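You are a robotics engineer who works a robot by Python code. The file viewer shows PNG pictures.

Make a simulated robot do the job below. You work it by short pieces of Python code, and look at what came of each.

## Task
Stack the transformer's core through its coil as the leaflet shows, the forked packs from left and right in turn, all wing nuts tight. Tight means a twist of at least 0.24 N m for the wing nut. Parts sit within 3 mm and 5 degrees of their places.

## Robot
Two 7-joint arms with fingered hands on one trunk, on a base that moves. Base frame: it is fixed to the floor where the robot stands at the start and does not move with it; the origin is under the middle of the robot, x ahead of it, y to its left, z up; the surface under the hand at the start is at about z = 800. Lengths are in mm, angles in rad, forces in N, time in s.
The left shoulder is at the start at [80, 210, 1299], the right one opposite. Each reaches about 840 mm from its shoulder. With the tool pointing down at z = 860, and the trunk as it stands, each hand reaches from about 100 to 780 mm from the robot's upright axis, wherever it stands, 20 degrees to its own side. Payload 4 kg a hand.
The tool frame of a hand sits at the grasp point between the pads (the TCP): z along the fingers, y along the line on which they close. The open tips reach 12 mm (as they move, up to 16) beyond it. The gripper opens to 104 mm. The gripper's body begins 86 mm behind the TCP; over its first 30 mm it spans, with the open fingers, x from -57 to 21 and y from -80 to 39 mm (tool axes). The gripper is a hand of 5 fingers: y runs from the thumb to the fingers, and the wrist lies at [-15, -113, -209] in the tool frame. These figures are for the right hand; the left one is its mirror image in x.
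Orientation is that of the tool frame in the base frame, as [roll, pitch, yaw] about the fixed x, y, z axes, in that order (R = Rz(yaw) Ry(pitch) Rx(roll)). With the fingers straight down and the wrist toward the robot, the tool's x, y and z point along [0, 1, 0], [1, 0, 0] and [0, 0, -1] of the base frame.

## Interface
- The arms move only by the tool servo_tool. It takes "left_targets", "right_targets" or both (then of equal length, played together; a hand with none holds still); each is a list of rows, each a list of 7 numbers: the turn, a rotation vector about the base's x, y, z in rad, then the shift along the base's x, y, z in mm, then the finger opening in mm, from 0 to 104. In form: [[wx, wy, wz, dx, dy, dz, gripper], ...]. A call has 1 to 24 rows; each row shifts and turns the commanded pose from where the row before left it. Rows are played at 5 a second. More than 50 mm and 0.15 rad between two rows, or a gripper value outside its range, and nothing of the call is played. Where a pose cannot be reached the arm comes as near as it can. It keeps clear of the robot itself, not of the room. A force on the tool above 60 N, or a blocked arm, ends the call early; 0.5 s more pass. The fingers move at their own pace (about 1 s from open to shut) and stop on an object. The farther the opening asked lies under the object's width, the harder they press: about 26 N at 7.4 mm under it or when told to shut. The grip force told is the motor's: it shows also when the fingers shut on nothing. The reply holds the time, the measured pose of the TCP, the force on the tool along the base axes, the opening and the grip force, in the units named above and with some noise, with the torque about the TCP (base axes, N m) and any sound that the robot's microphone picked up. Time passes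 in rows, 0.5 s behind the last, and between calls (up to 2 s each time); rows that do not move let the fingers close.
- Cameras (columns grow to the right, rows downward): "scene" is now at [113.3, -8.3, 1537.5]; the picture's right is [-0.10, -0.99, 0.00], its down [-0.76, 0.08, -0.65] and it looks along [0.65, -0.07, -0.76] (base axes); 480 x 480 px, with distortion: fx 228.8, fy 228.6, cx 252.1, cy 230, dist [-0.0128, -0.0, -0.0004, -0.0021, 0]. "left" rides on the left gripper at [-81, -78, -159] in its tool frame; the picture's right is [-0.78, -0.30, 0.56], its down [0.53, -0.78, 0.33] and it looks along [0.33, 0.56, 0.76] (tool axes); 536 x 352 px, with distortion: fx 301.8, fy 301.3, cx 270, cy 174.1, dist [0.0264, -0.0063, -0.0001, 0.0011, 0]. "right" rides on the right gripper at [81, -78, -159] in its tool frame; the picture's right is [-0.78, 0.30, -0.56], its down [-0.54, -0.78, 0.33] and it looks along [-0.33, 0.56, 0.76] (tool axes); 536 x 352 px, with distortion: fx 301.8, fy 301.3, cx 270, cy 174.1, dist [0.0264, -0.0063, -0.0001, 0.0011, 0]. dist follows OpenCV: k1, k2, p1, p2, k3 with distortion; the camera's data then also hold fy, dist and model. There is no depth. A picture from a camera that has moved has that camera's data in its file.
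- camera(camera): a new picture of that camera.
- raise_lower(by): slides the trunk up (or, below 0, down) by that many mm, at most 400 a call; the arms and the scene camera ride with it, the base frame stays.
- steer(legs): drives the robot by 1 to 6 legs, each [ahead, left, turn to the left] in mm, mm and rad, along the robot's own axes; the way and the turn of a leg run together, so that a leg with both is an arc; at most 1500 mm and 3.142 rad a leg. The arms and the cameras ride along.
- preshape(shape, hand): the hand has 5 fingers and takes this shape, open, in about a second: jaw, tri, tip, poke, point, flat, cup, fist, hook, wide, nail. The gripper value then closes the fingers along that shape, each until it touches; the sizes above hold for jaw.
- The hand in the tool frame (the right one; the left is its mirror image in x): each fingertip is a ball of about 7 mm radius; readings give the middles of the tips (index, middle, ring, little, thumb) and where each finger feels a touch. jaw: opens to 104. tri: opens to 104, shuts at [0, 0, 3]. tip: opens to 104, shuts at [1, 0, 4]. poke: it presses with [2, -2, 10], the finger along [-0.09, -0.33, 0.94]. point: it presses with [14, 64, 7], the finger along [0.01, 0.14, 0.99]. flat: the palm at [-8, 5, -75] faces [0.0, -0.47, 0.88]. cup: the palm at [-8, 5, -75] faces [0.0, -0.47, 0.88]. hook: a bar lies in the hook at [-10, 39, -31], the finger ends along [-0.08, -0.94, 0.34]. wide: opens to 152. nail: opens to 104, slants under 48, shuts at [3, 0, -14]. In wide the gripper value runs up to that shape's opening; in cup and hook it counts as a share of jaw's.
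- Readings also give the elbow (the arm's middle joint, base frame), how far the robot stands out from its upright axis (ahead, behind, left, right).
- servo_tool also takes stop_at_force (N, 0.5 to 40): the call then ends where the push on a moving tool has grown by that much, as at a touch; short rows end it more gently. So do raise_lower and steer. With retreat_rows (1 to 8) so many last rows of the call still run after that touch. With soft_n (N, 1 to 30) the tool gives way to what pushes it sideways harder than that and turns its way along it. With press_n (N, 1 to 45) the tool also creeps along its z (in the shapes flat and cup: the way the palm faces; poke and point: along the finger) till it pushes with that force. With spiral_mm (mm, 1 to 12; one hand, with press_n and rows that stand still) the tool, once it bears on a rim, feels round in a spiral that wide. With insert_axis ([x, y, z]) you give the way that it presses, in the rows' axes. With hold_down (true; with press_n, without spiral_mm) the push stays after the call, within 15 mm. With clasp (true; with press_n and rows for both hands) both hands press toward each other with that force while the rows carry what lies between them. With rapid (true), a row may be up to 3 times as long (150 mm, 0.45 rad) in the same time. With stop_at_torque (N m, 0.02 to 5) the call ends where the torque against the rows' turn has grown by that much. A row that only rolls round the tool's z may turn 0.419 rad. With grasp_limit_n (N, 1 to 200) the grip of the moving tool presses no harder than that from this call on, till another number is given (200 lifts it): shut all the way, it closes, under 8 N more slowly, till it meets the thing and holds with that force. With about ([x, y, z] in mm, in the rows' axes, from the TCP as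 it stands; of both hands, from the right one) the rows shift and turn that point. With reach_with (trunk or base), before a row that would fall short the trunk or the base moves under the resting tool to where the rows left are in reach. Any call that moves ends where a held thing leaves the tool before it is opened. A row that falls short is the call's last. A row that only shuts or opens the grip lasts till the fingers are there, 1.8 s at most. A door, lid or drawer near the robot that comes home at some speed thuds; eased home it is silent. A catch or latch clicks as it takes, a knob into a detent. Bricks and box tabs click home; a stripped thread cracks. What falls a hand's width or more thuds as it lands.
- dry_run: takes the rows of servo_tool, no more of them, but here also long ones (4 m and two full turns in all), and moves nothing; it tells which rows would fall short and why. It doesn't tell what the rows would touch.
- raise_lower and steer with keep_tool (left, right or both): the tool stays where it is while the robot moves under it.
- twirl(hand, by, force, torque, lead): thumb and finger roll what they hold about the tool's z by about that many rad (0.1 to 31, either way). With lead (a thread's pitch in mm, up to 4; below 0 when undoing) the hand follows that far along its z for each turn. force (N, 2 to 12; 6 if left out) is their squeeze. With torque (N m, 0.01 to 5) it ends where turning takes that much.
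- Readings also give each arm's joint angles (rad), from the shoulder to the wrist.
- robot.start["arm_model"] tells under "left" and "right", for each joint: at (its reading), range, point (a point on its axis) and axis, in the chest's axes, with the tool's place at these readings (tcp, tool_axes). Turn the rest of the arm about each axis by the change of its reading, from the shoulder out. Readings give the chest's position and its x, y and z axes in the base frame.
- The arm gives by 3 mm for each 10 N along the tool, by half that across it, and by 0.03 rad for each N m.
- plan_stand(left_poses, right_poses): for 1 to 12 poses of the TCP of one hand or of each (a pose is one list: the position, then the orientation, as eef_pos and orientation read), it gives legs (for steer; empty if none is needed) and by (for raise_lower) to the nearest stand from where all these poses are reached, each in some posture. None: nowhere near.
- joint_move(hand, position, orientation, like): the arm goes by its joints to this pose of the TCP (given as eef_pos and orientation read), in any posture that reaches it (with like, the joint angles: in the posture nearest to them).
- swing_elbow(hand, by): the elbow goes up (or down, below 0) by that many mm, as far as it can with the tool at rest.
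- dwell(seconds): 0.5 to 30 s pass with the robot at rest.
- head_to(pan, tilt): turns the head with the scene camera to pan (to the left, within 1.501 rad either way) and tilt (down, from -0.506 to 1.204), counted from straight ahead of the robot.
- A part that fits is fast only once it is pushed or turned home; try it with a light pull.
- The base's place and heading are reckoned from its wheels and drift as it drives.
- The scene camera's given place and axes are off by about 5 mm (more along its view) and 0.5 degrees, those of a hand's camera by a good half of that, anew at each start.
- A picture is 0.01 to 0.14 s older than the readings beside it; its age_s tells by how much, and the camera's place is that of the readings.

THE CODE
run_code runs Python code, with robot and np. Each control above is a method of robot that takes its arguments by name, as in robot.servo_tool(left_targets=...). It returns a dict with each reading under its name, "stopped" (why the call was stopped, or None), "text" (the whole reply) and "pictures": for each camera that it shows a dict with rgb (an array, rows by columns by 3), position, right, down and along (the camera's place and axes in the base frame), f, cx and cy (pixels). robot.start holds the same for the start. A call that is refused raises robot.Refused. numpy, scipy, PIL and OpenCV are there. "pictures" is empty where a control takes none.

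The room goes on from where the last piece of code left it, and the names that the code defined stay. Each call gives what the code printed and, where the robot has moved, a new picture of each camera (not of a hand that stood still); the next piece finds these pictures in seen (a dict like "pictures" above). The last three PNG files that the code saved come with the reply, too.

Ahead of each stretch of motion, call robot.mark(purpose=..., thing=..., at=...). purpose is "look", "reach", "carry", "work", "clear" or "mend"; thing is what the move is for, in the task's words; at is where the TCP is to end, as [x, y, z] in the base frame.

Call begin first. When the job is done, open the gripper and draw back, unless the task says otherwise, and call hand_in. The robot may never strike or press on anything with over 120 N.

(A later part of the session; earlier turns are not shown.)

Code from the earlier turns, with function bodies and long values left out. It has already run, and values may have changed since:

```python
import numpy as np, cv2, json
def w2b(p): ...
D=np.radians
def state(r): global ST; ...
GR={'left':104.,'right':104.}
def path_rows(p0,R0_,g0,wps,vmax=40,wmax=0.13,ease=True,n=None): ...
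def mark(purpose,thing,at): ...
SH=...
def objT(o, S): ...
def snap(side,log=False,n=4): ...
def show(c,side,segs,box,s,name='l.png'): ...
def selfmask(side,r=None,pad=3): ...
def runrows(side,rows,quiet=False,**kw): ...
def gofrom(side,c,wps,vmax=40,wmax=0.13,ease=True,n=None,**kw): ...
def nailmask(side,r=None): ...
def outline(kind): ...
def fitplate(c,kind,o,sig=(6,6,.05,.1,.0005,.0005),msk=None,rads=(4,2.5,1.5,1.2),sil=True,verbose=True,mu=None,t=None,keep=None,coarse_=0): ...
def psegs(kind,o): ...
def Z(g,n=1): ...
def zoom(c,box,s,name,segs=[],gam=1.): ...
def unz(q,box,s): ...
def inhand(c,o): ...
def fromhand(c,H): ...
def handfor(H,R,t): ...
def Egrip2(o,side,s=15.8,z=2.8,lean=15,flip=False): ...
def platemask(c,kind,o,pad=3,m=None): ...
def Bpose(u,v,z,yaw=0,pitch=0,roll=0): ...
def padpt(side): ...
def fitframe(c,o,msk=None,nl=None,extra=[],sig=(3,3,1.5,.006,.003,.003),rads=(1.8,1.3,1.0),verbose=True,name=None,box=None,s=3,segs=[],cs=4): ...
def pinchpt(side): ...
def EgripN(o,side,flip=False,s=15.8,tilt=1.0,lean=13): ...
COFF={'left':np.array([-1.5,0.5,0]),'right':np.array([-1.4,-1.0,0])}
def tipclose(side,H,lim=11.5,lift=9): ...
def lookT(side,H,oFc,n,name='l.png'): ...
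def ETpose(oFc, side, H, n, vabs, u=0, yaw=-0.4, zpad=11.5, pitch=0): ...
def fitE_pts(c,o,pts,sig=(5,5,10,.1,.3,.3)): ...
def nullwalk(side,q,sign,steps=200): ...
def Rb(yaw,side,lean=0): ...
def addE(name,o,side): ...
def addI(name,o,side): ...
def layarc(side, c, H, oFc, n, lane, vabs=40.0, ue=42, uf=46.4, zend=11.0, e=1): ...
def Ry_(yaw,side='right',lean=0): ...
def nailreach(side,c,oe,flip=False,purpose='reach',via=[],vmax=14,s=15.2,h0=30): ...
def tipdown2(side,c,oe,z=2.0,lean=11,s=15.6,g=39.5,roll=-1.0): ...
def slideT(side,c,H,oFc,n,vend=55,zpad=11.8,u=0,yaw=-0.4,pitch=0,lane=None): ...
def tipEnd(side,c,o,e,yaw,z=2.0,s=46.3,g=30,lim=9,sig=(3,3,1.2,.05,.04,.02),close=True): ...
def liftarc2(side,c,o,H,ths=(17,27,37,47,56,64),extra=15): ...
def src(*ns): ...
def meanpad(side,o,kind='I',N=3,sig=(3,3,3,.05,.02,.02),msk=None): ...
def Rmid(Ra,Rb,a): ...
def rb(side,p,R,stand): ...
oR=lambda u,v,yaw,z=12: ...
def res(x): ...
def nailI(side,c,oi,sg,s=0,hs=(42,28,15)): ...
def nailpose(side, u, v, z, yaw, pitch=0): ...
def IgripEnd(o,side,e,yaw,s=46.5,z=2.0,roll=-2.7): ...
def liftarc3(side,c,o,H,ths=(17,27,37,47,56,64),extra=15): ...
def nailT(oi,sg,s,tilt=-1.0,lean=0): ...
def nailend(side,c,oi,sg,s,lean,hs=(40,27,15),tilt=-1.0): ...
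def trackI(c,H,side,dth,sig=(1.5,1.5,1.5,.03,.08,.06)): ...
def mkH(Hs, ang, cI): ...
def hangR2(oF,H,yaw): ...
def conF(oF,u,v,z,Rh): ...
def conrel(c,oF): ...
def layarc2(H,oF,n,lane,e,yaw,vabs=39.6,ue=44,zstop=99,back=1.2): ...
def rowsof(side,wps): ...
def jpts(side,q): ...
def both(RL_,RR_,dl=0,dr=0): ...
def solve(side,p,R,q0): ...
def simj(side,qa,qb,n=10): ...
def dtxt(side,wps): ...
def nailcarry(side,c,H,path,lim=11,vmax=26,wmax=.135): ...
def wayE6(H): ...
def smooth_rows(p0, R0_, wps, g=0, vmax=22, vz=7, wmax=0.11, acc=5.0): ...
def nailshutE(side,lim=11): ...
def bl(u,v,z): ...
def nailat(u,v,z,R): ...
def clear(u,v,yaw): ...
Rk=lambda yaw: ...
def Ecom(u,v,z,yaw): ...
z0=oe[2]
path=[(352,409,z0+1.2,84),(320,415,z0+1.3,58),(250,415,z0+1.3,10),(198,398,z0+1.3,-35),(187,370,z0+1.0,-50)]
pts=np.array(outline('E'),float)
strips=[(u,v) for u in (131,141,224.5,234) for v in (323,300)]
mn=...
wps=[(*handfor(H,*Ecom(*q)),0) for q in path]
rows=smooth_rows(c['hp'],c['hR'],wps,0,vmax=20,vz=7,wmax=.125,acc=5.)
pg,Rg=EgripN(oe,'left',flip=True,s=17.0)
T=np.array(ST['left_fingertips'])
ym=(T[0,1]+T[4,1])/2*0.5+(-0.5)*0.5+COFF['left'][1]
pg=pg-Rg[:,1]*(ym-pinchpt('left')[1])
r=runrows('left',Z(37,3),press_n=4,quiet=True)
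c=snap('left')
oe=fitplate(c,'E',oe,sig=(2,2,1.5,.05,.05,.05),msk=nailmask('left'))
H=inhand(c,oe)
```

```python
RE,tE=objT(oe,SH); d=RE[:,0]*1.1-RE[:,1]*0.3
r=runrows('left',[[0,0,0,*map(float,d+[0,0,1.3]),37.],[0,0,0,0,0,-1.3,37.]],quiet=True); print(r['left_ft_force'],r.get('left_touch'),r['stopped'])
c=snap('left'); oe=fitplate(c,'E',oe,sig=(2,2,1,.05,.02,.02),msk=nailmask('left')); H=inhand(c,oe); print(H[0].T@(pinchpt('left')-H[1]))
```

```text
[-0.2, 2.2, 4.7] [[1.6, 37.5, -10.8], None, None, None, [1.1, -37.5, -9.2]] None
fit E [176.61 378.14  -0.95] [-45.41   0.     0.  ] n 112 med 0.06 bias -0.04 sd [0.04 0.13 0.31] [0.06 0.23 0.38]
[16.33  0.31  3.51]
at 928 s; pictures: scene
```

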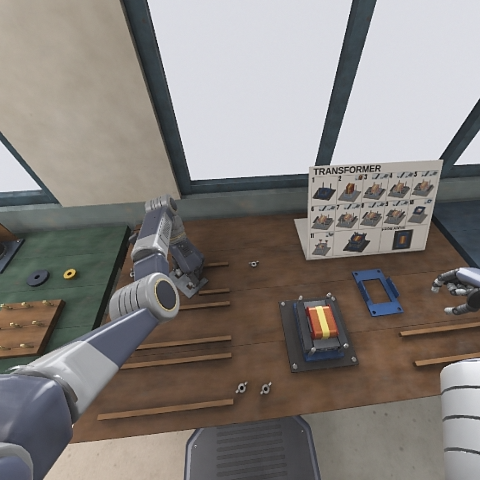

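```python
r,ok=nailshutE('left')
c=snap('left',n=2); oe=fitplate(c,'E',oe,sig=(2,2,1,.05,.02,.02),msk=nailmask('left')); H=inhand(c,oe); pz=H[0].T@(pinchpt('left')-H[1]); print(pz)
ph,Rh=handfor(H,*Ecom(182.5,278,13.6,-45.4))
wps=[(c['hp']+[0,0,26],c['hR'],0),(ph+[0,0,10],Rh,0),(ph,Rh,0)]
rows=smooth_rows(c['hp'],c['hR'],wps,0,vmax=19,vz=7,wmax=.08,acc=4.)
print(len(rows),np.round(np.array(rows)[:,3:6],1).tolist())
if ok and 16.0<pz[0]<17.8:
    mark('carry','forked pack',ph)
    r=runrows('left',rows)
    if not r['stopped']:
        r=runrows('left',Z(37,1),quiet=True); print(r['left_ft_force'],r.get('left_touch'))
c=snap('left'); oe=fitplate(c,'E',fromhand(c,H),sig=(3,3,2,.08,.05,.05),msk=nailmask('left'),coarse_=3)
show(c,'left',psegs('E',oe),(136,0,536,352),3)
```

```text
shut 32.5 11.0 [-1.4, 0.4, 2.2] [[1.8, 19.2, -9.0], None, None, None, [1.1, -20.0, -7.9]] None
fit E [177.27 377.93  -0.45] [-45.32  -0.13  -0.14] n 117 med 0.06 bias -0.04 sd [0.04 0.12 0.29] [0.06 0.21 0.34]
[16.8  -0.24  3.44]
11 [[0.0, 0.0, 3.4], [0.0, 0.0, 6.9], [0.0, 0.0, 6.9], [-0.4, -2.0, 6.1], [-2.4, -11.1, 2.4], [-4.0, -18.2, -0.4], [-4.0, -18.2, -0.4], [-4.0, -18.2, -0.4], [-3.1, -14.1, -1.9], [-1.1, -5.0, -5.1], [0.0, 0.0, -3.4]]
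left p [927.6 104.4 811.5] bench [181.84 279.71 811.5 ] yaw -134.96 zaxis [-0.12  0.19 -0.97] F [2.1, 1.0, 2.1] M [-0.03, 0.0, -0.01] w 31.4 gf 11.1
t 931.9 stopped: None ['left_touch: [[0.7, 17.8, -7.9], -, -, -, [1.5, -20.2, -7.5]]', "left joints allow a turn about the tool's z of: [0.349, -4.363]", 'stops so far: 1']
[0.2, 0.0, -0.3] None
fit E [171.67 290.24  13.55] [-45.55   0.18   0.05] n 120 med 0.1 bias 0.09 sd [0.04 0.14 0.34] [0.06 0.26 0.43]
at 934 s; pictures: scene, left, l.png
```

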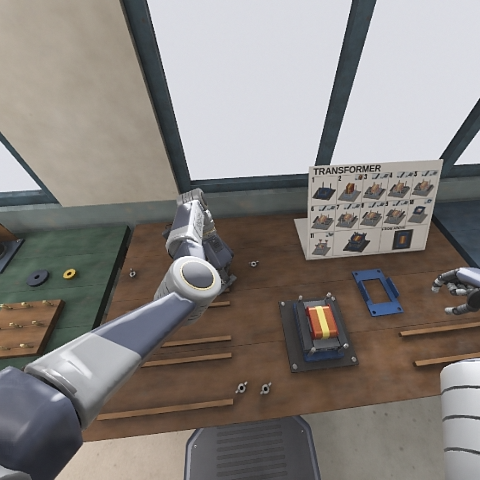

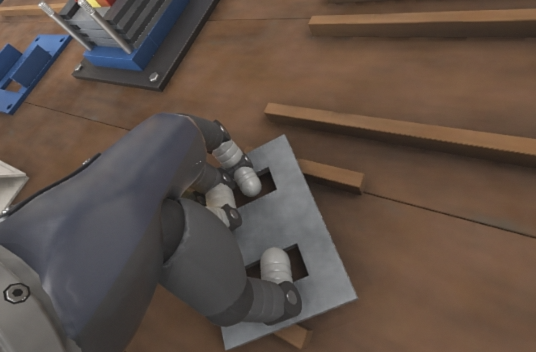

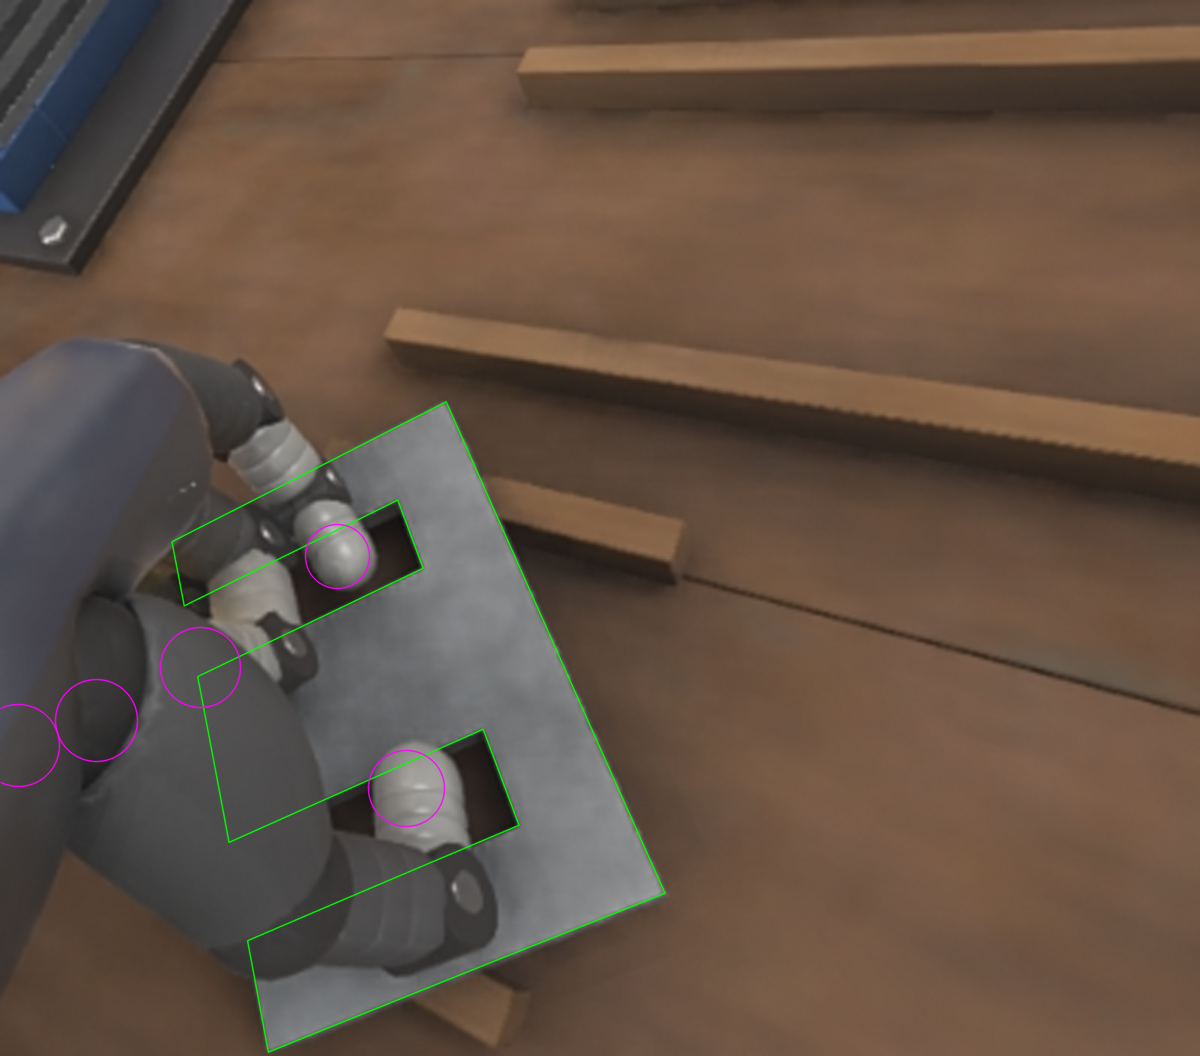

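```python
pt,Rt=Egrip2(oe,'left',lean=11,z=2); mark('reach','forked pack',pt)
w=[(c['hp']+[0,0,20],c['hR'],37),(pt+[0,0,45],Ry_(-75,'left',8),37),(pt+[0,0,45],Ry_(-15,'left',8),37),(pt+[0,0,33],Rt,37)]
rows=path_rows(c['hp'],c['hR'],37,w,vmax=22,wmax=.143); print(len(rows),dtxt('left',w+[(pt,Rt,37)]))
r=runrows('left',rows[:24])
if len(rows)>24 and not r['stopped']: r=runrows('left',rows[24:])
if not r['stopped']:
    r=state(robot.preshape(shape='tip',hand='left')); GR['left']=104
c=snap('left'); oe=fitplate(c,'E',oe,sig=(3,3,1.5,.05,.02,.02),msk=selfmask('left'),coarse_=4)
show(c,'left',psegs('E',oe),(136,0,536,352),3)
```

```text
25 every row is in reach
left p [927.1 108.1 849. ] bench [180.79 283.3  849.  ] yaw 41.69 zaxis [ 0.11 -0.16 -0.98] F [0.2, 0.5, -0.6] M [-0.05, 0.0, -0.04] w 36.6 gf 0.1
t 941.5 stopped: None ["left joints allow a turn about the tool's z of: [4.538, -0.698]", 'stops so far: 1']
left p [926.2 106.4 847. ] bench [180.16 281.48 847.  ] yaw 44.25 zaxis [ 0.11 -0.15 -0.98] F [0.3, -0.2, 0.9] M [0.01, 0.0, 0.0] w 36.6 gf 0.1
t 942.0 stopped: None ["left joints allow a turn about the tool's z of: [4.538, -0.698]", 'stops so far: 1']
fit E [173.21 288.16  14.47] [-45.67  -0.17   0.03] n 178 med 0.06 bias -0.04 sd [0.06 0.09 0.22] [0.06 0.17 0.22]
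at 943 s; pictures: scene, left, l.png
```

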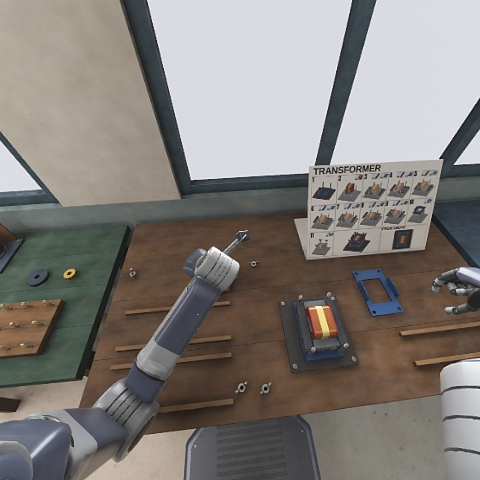

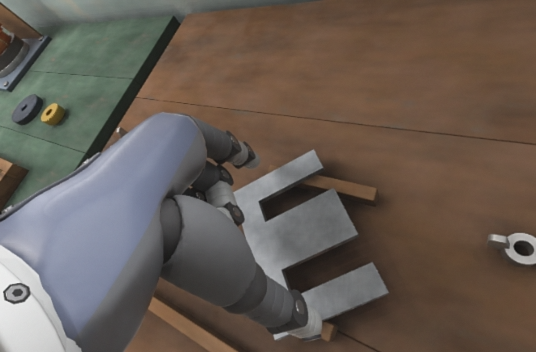

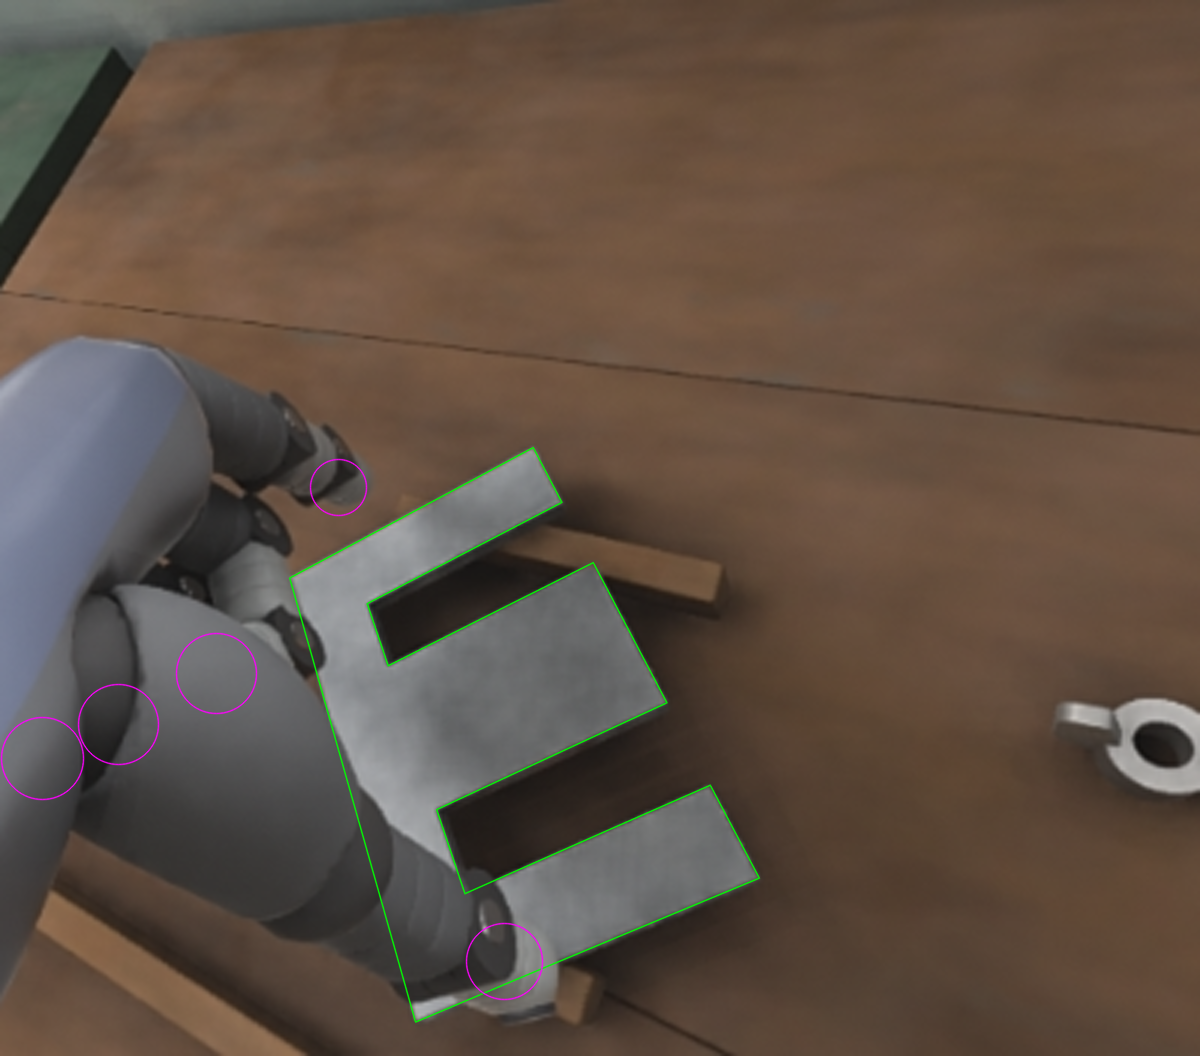

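```python
c,oe,H,r=tipdown2('left',c,oe,z=2.0,s=15.4,roll=-1.0)
show(c,'left',psegs('E',oe),(136,60,436,352),3)
```

```text
fit E [172.25 289.29  13.18] [-45.49   0.15   0.56] n 149 med 0.08 bias -0.07 sd [0.06 0.1  0.22] [0.06 0.19 0.29]
down None [-0.5, -0.1, 0.0] [None, None, None, None, [-0.4, -38.0, -1.3]]
fit E [173.47 288.46  12.74] [-45.53   0.16   0.61] n 140 med 0.09 bias -0.08 sd [0.05 0.1  0.19] [0.06 0.16 0.26]
pinch in E [15.22 -0.23  3.23] thumb [ 15.25 -19.24   3.32] index [15.22 18.78  2.93]
fit E [173.36 289.78  13.26] [-45.59   0.22   0.62] n 138 med 0.11 bias -0.08 sd [0.05 0.11 0.19] [0.06 0.16 0.26]
pinch in E [16.33 -0.15  1.64] thumb [ 16.36 -19.15   1.75] index [16.33 18.86  1.32]
at 947 s; pictures: scene, left, l.png
```

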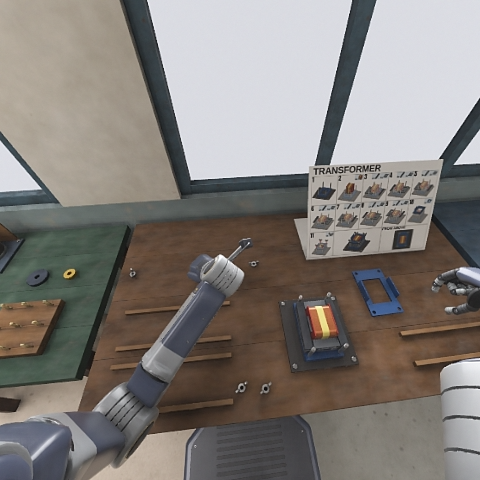

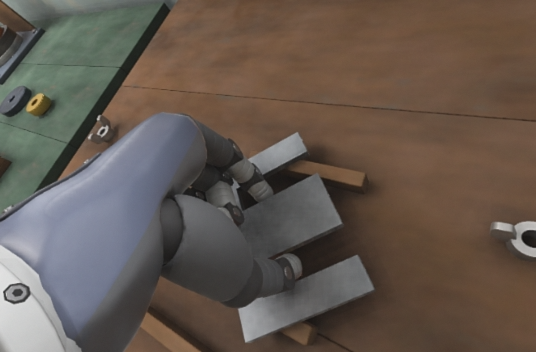

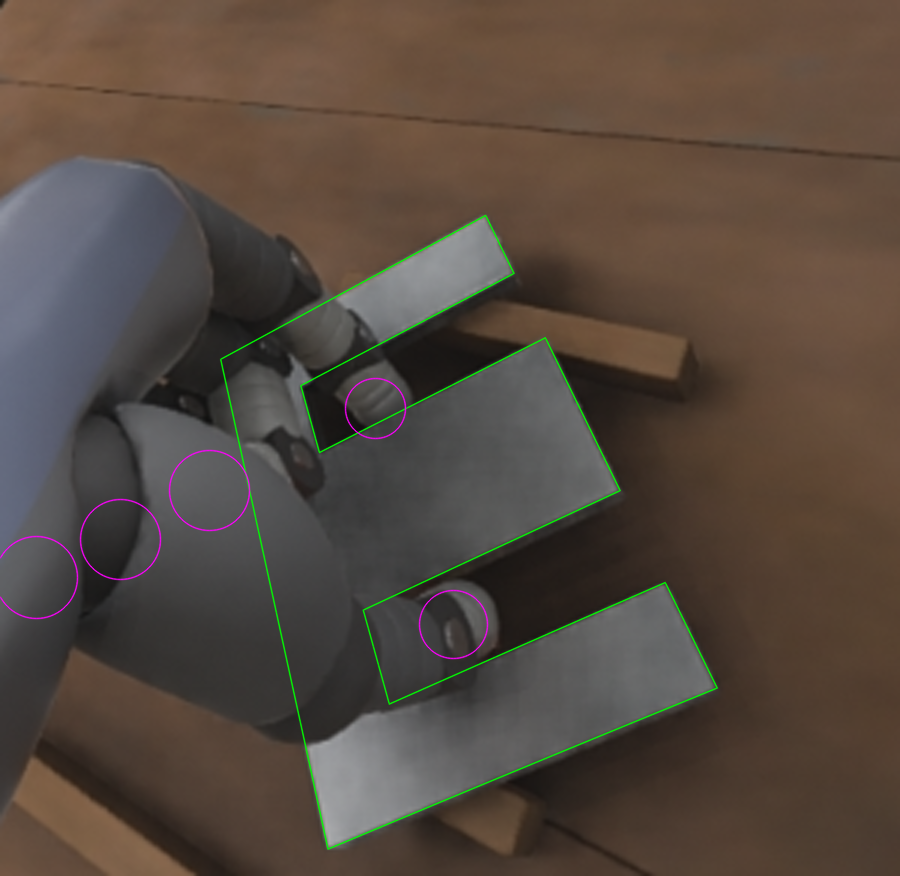

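```python
RE,tE=objT(oe,SH); d=-RE[:,0]*0.9+[0,0,0.3]
r=runrows('left',[[0,0,0,*map(float,d),39.5]],quiet=True)
c,oe,H=meanpad('left',oe,kind='E',sig=(2,2,1.5,.05,.05,.05))
```

```text
fit E [172.71 288.82  13.31] [-45.58   0.29   0.77] n 138 med 0.09 bias -0.08 sd [0.05 0.1  0.18] [0.05 0.16 0.26]
pad in part [[15.12  0.25  1.13]
 [15.12  0.24  1.14]
 [15.12  0.25  1.14]]
at 948 s; pictures: scene
```

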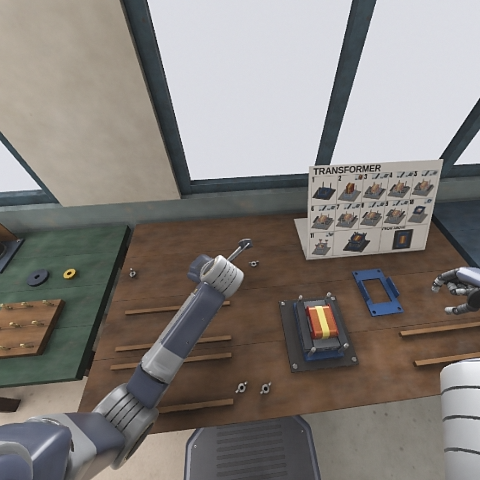

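```python
d=RE[:,0]*0.25+[0,0,0.85]
r=runrows('left',[[0,0,0,*map(float,d),39.5]],quiet=True)
c,oe,H=meanpad('left',oe,kind='E',N=2,sig=(2,2,1.5,.05,.05,.05)); pz=H[0].T@(padpt('left')-H[1])
if 1.5<pz[2]<2.9 and 14.7<pz[0]<16.0:
    mark('carry','forked pack',c['hp']+[0,0,9])
    c,o,H,r=tipclose('left',H)
    show(c,'left',psegs('E',o),(136,60,436,352),3)
```

```text
fit E [173.69 288.76  13.64] [-45.54   0.22   0.69] n 140 med 0.08 bias -0.08 sd [0.05 0.1  0.19] [0.05 0.16 0.24]
pad in part [[15.28  0.45  2.47]
 [15.27  0.46  2.47]]
shut 34.9 11.6 [[0.2, 19.3, 2.1], None, None, None, [0.6, -18.6, 3.5]] [-0.2, 0.4, 0.2]
left p [929.5 103.7 826.1] bench [183.83 279.31 826.1 ] yaw 44.71 zaxis [ 0.12 -0.14 -0.98] F [0.4, -0.2, -2.4] M [0.0, -0.01, 0.02] w 34.4 gf 11.4
t 950.3 stopped: None ['left_touch: [[-0.2, 19.2, 2.6], -, -, -, [-0.2, -18.9, 3.1]]', "left joints allow a turn about the tool's z of: [4.538, -2.443]", 'stops so far: 1']
fit E [173.28 288.53  21.66] [-45.99   0.44   1.33] n 135 med 0.11 bias -0.09 sd [0.05 0.1  0.19] [0.06 0.17 0.29]
pinch in E [15.52  0.14  2.4 ] lean 11.7
at 950 s; pictures: scene, left, l.png
```

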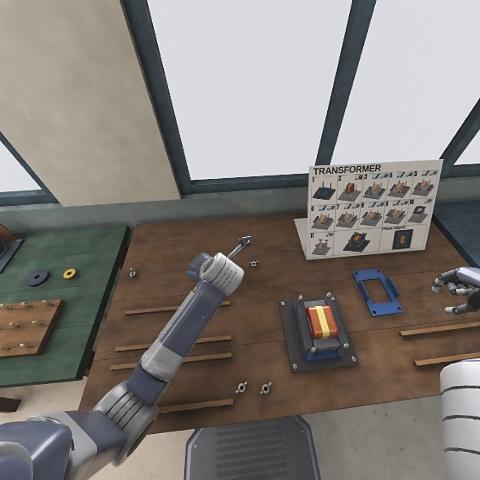

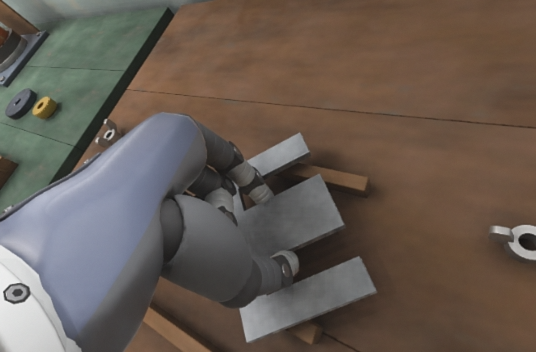

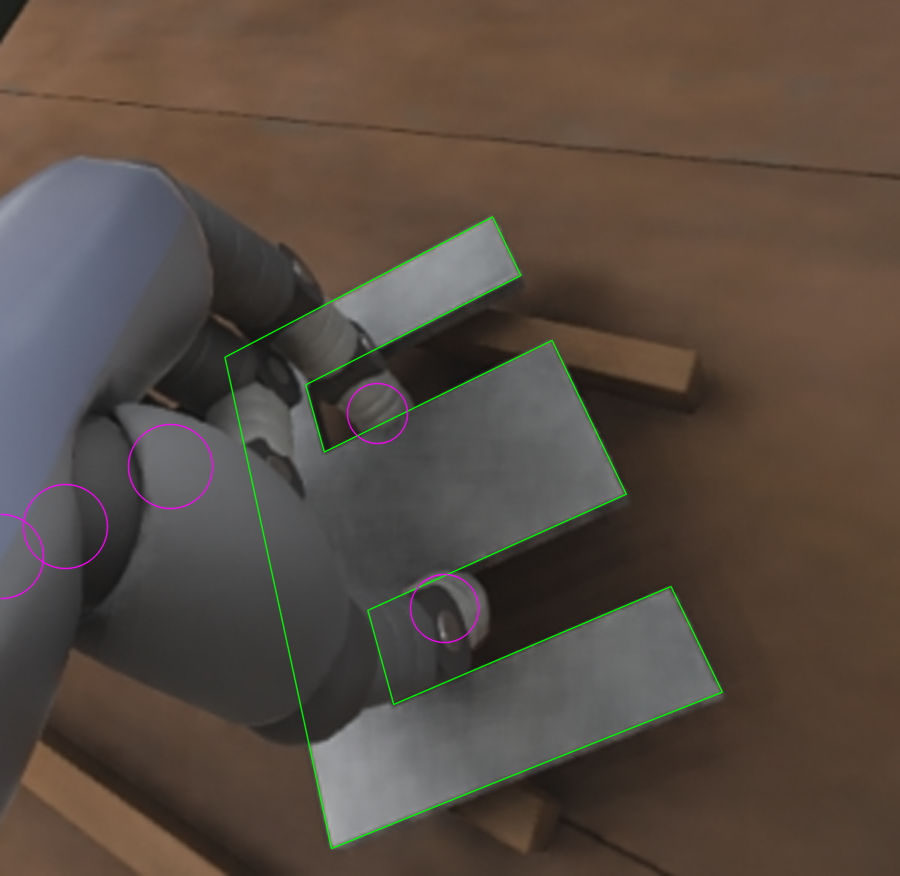

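```python
oFL=np.array([1.0,7.5,0.5,D(.57),0,0])
wps=[(c['hp']+[0,0,8],c['hR'],0),(*handfor(H,*Bpose(110,235,58,-68)),0),(*ETpose(oFL,'left',H,7,160,zpad=9,pitch=1.0),0),(*ETpose(oFL,'left',H,7,118,zpad=6.5,pitch=1.0),0)]
rows=smooth_rows(c['hp'],c['hR'],wps,0,vmax=22,vz=7,wmax=.09,acc=4.)
t_=robot.dry_run(left_targets=rows[:24])['text'][:100]; print(len(rows),t_)
if len(rows)<=24 and t_.startswith('every'):
    mark('carry','forked pack',wps[-1][0])
    r=runrows('left',rows)
    c=snap('left'); o=fromhand(c,H); m=platemask(c,'E',o,m=selfmask('left'))
    oFL=fitframe(c,oFL,m,nl=7,cs=5)
    c,o,H,oFL=lookT('left',H,oFL,7)
```

```text
19 every row is in reach
left fingertips at the last pose, as now bent (base frame): [[746.0, -37.0, 86
left p [868.7  68.5 856.8] bench [128.97 235.42 856.8 ] yaw 27.12 zaxis [ 0.07 -0.18 -0.98] F [0.1, -0.3, 0.2] M [-0.03, 0.0, -0.02] w 14.6 gf 0.0
t 952.5 stopped: stopped in row 9 (left hand): the held thing left the tool; the commanded pose is now the measured one ["left joints allow a turn about the tool's z of: [4.712, -0.698]", 'stops so far: 1', 'stopped in row 9 (left hand): the held thing left the tool; the commanded pose is now the measured one']
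frame [1.  7.5 0.5] [0.57 0.   0.  ] n 0 / 0 med nan sd [3.  3.  1.5]
frame [1.  7.5 0.5] [0.57 0.   0.  ] n 0 / 0 med nan sd [3.  3.  1.5]
fit E [121.51 246.51  51.76] [-60.32  -4.09   1.62] n 46 med 0.08 bias 0.07 sd [0.51 0.33 1.24] [0.08 0.61 0.46]
pinch in E [15.4   0.06  3.92] lean 12.8
rel [122.88 237.8   51.26 -60.95   1.62  -4.09] pad [130.71 224.41  54.73]
at 953 s; pictures: scene, left, l.png
```

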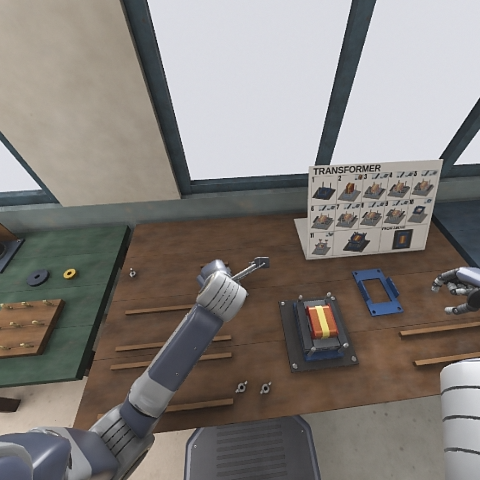

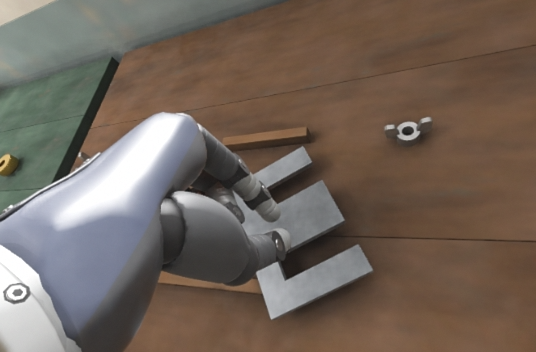

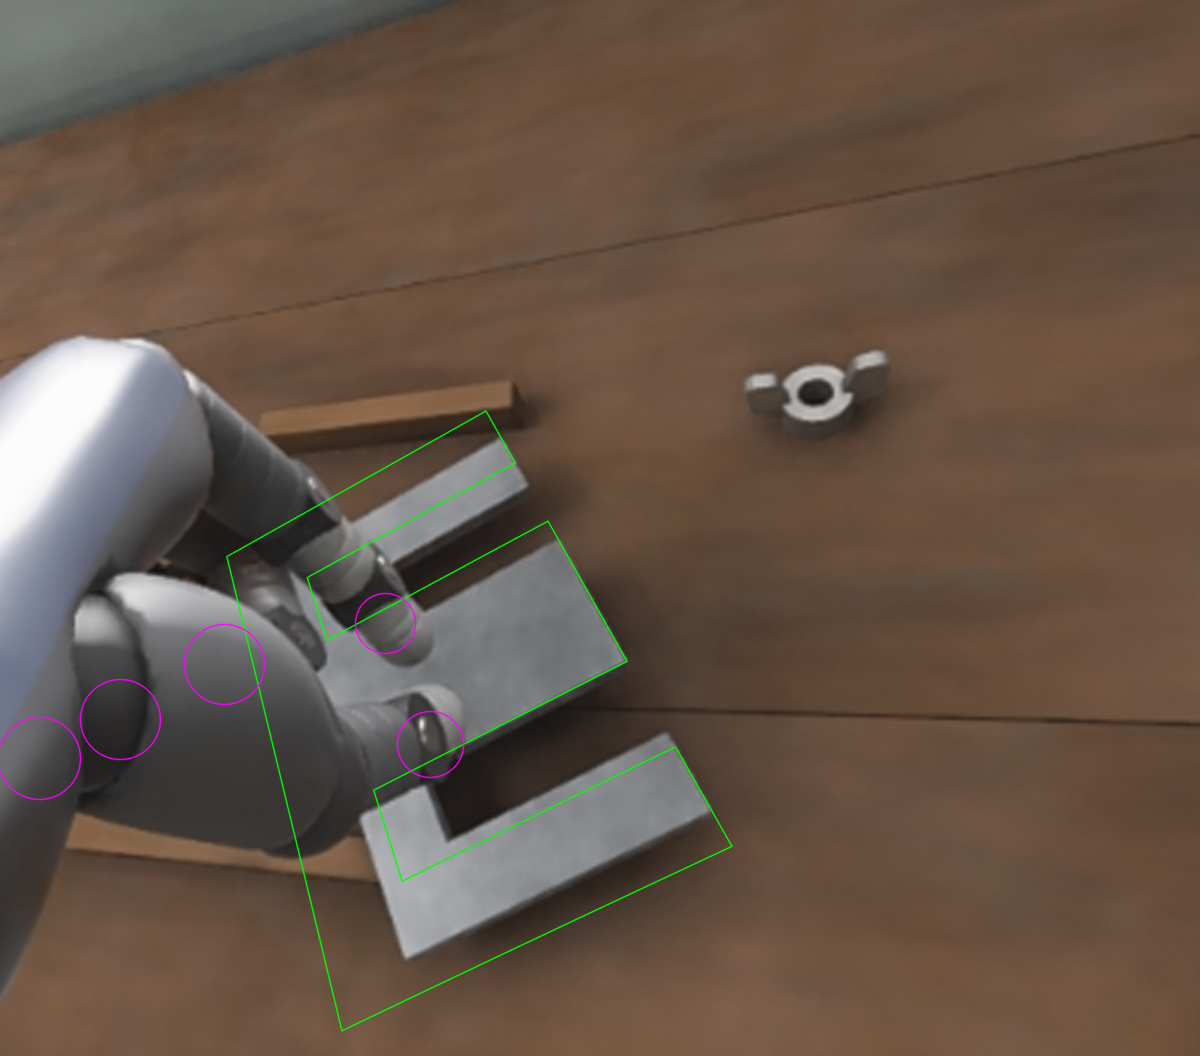

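```python
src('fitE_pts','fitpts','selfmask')
c=snap('left',n=8)
zoom(c,(220,120,400,340),5,'z.png')
```

```text
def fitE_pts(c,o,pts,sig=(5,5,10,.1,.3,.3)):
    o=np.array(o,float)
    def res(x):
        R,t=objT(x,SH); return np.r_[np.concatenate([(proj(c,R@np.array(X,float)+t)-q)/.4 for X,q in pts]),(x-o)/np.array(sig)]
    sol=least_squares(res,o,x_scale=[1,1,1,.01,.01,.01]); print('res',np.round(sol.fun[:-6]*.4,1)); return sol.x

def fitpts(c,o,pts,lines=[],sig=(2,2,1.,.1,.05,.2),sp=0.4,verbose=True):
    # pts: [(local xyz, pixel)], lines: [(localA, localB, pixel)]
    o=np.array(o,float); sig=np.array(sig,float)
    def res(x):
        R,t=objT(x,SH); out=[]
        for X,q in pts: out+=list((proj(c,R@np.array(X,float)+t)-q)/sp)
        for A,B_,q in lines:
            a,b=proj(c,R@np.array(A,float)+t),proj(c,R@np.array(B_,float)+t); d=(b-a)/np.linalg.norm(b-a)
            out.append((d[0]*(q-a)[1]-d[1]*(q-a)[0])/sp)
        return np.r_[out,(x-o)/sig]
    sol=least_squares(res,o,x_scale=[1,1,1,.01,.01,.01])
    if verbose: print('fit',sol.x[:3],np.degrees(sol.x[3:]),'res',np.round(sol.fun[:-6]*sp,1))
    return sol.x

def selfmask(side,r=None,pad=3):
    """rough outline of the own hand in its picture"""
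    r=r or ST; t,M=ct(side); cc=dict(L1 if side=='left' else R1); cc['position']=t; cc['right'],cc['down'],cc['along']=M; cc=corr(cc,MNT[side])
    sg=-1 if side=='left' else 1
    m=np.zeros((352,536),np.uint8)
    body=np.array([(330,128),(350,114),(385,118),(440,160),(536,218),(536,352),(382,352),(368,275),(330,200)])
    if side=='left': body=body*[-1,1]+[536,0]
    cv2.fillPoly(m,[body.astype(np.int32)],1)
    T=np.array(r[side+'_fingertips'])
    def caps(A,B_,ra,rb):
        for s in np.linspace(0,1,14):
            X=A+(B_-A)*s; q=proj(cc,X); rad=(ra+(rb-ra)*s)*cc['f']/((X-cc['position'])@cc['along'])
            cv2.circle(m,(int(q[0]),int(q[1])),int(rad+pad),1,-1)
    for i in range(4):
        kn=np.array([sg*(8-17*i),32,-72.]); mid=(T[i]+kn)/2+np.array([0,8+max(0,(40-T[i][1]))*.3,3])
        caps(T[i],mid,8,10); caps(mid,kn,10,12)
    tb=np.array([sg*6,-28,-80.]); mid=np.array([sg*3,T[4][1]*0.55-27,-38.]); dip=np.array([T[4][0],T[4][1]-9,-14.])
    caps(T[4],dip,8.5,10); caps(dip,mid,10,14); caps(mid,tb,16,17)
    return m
at 953 s; pictures: z.png
```

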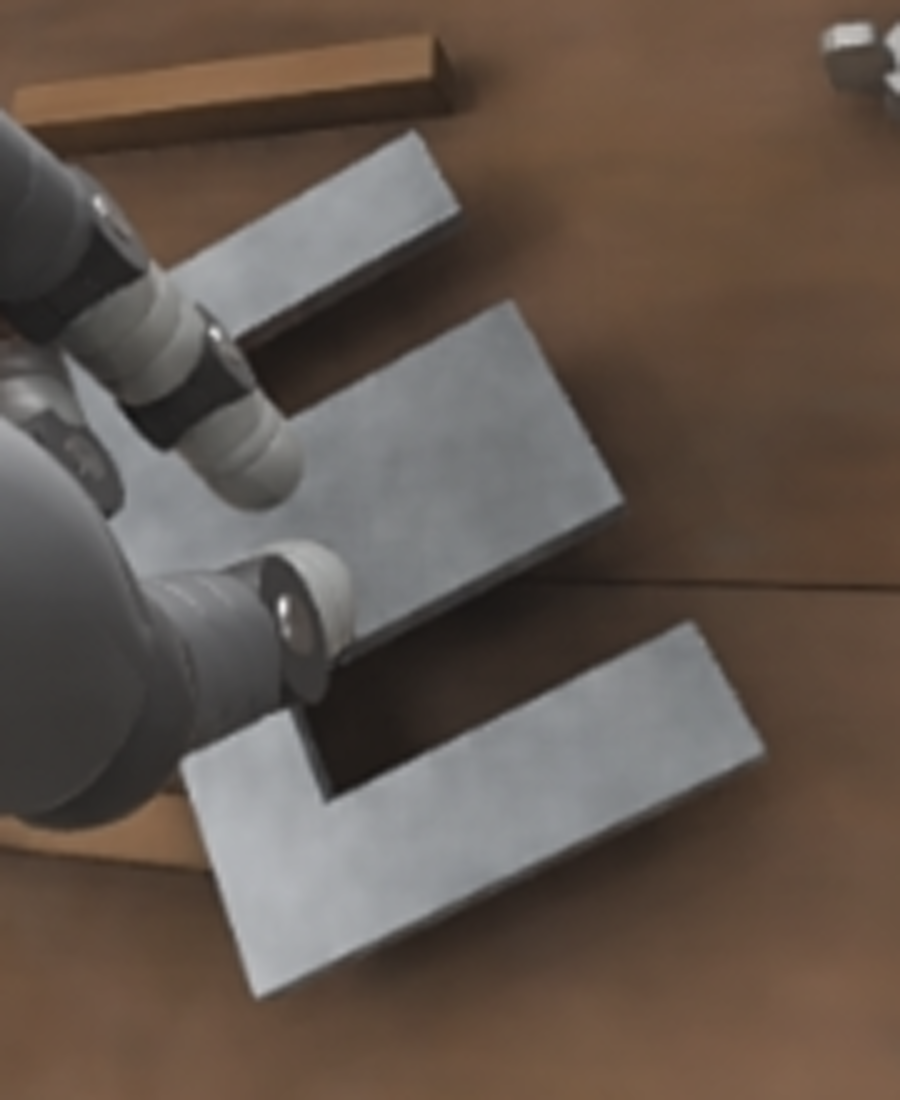

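```python
Bx=(220,120,400,340); u_=lambda q: unz(q,Bx,5)
pts=[((57.15,57.15,6),u_((414,129))),((57.15,38.1,6),u_((463,207))),((57.15,19.05,6),u_((512,300))),((57.15,-19.05,6),u_((625,498))),((57.15,-38.1,6),u_((693,621))),((57.15,-57.15,6),u_((768,748))),((0,-38.1,6),u_((330,800))),((-19.05,-57.15,6),u_((256,997)))]
oe=fitE_pts(c,[135,245,12,D(-60),0,0],pts,sig=(30,30,20,.3,.3,.3)); print(oe[:3],np.degrees(oe[3:]))
oe=fitplate(c,'E',oe,sig=(2,2,2,.05,.05,.05),msk=selfmask('left'))
RE,tE=objT(oe,SH)
for p in outline('E'): print(np.round(p,0),(w2b(RE@np.r_[p,0]+tE)-[0,0,800]).round(1))
print('com',w2b(RE@np.r_[15.87,0,0]+tE))
show(c,'left',psegs('E',oe),(136,0,536,352),3)
```

```text
res [ 0.3 -0.1 -0.3  0.5 -0.2 -0.5  0.3  0.5  0.1 -0.6 -0.   0.2 -0.4  0.1  0.2 -0.1]
[134.93 254.7   13.07] [-60.27   0.48   1.1 ]
fit E [134.44 254.37  13.81] [-60.36  -0.     0.41] n 142 med 0.05 bias -0.0 sd [0.11 0.11 0.32] [0.07 0.2  0.34]
[-19. -57.] [ 75.5 242.7  14. ]
[ 57. -57.] [113.1 176.6  13.4]
[ 57. -38.] [129.6 186.   13.4]
[  0. -38.] [101.4 235.6  13.8]
[  0. -19.] [117.9 245.   13.8]
[ 57. -19.] [146.1 195.4  13.4]
[57. 19.] [179.1 214.2  13.4]
[ 0. 19.] [151.  263.8  13.8]
[ 0. 38.] [167.5 273.2  13.8]
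[57. 38.] [195.7 223.6  13.4]
[57. 57.] [212.2 233.   13.4]
[-19.  57.] [174.6 299.1  13.9]
com [142.29 240.58 813.7 ]
at 953 s; pictures: l.png
```

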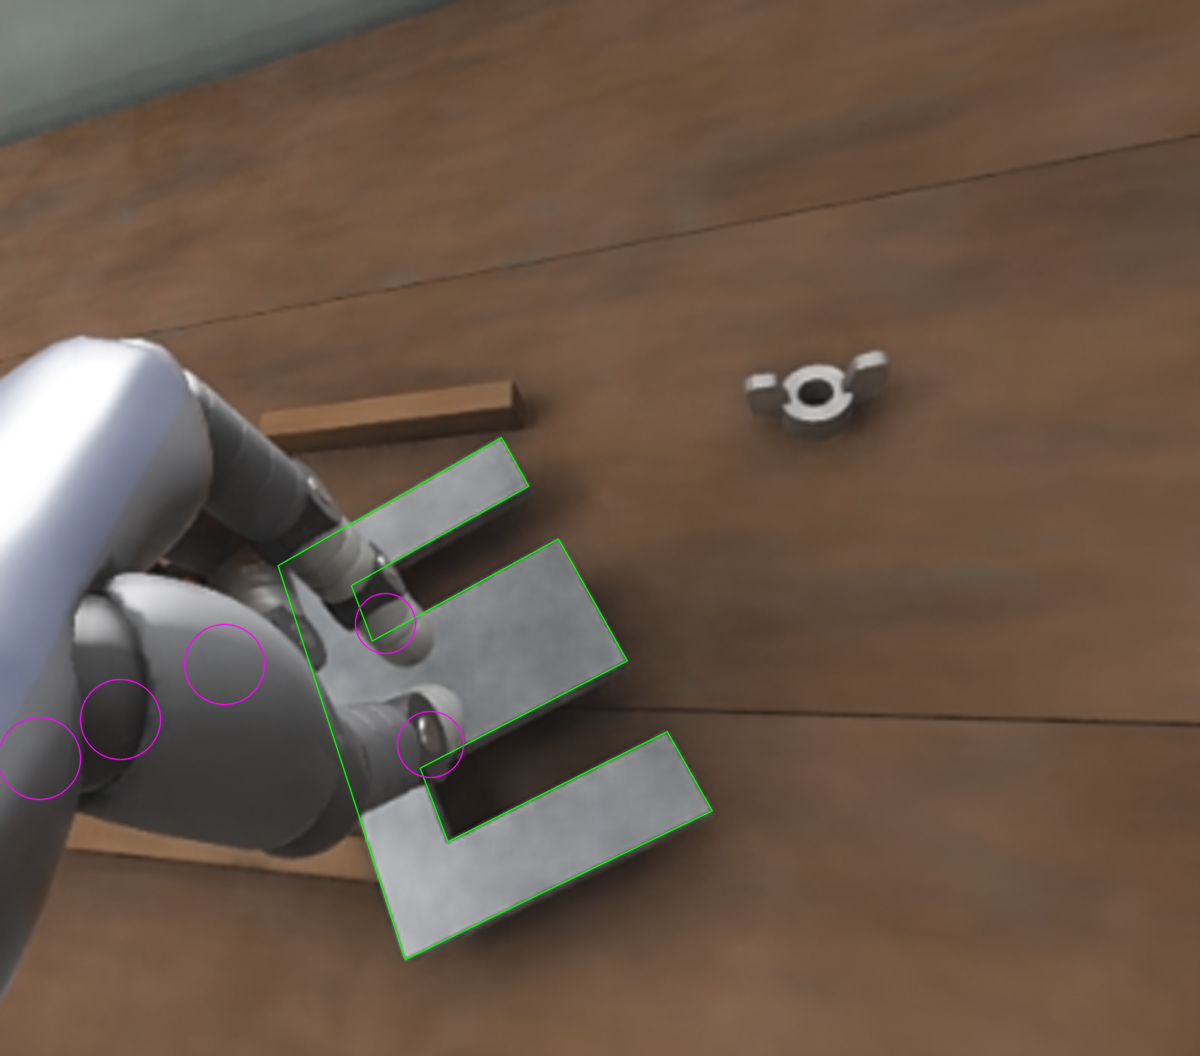

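```python
import types,io,contextlib,re
fs=[k for k,v in list(globals().items()) if isinstance(v,types.FunctionType) and not k.startswith('_')]
print(len(fs))
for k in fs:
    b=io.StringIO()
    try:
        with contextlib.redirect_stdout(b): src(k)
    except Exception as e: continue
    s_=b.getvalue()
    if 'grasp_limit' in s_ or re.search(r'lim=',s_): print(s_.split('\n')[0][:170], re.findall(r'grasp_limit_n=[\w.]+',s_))
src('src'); print(COFF); print(ST['left_fingertips'],ST['left_gripper_width']); print(ST['text'])
```

```text
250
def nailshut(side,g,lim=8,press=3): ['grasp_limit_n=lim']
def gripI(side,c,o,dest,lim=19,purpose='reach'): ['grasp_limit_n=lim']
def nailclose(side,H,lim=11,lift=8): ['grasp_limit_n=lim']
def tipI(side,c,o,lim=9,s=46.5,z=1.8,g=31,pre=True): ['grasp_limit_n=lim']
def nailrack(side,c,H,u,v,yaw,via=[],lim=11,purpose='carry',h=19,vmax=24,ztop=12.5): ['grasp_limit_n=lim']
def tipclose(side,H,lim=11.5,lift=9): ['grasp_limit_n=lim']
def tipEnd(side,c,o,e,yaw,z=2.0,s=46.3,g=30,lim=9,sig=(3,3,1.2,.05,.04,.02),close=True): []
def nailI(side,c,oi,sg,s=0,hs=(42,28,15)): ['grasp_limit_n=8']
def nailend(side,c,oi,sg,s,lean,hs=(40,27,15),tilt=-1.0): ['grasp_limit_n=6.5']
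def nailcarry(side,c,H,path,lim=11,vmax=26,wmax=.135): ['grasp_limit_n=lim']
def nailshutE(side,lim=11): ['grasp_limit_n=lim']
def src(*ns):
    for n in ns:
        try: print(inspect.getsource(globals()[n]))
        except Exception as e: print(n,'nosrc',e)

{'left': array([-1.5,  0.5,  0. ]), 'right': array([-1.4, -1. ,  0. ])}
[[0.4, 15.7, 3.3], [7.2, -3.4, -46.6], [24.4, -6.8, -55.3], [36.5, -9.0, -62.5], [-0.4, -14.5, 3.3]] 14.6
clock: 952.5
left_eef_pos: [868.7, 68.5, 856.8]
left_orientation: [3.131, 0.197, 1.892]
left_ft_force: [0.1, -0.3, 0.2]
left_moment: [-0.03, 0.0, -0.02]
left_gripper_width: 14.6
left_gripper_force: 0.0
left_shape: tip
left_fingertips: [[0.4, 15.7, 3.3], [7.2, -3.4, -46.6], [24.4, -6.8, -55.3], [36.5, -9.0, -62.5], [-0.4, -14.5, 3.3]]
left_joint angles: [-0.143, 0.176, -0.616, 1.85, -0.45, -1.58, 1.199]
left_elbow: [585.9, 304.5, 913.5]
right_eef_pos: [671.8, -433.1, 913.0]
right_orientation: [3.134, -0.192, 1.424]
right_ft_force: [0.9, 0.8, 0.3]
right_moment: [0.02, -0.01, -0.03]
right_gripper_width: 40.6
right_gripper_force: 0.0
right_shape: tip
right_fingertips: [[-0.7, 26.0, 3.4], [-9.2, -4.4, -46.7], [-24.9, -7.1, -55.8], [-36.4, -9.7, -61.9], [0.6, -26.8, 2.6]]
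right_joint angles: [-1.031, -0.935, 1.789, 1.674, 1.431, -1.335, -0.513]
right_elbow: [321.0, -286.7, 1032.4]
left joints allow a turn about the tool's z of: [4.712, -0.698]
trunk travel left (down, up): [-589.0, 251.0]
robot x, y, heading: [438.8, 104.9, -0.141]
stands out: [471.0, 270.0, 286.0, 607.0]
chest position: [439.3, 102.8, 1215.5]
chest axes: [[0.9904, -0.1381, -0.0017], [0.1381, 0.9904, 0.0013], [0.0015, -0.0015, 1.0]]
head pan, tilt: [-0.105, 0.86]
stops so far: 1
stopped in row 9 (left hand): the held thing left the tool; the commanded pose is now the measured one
at 953 s; pictures: none, as the robot has not moved
```

```python
pt,Rt=Egrip2(oe,'left',lean=11,z=2); mark('mend','forked pack',pt)
GR['left']=14.6
c,oe,H,r=tipdown2('left',c,oe,z=2.0,s=15.5,roll=-1.0,g=39)
print(r['left_gripper_width'],r['left_fingertips'])
show(c,'left',psegs('E',oe),(136,60,436,352),3)
```

```text
fit E [135.04 254.61  13.63] [-60.25   0.01   0.71] n 148 med 0.09 bias -0.07 sd [0.07 0.09 0.22] [0.06 0.18 0.28]
down None [-0.2, 0.0, 0.0] None
fit E [133.95 253.54  13.3 ] [-60.27   0.1    1.1 ] n 139 med 0.1 bias -0.07 sd [0.07 0.1  0.18] [0.05 0.17 0.27]
pinch in E [16.16 -0.    2.63] thumb [ 16.25 -19.01   2.75] index [16.11 19.    2.32]
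fit E [133.95 253.72  13.37] [-60.26   0.08   1.1 ] n 138 med 0.11 bias -0.07 sd [0.07 0.1  0.19] [0.05 0.17 0.27]
pinch in E [16.34 -0.17  2.66] thumb [ 16.42 -19.17   2.76] index [16.3  18.84  2.35]
36.7 [[0.3, 25.8, 4.4], [7.2, -3.4, -46.6], [24.4, -6.8, -55.3], [35.8, -9.1, -60.9], [0.2, -26.9, 2.9]]
at 956 s; pictures: scene, left, l.png
```

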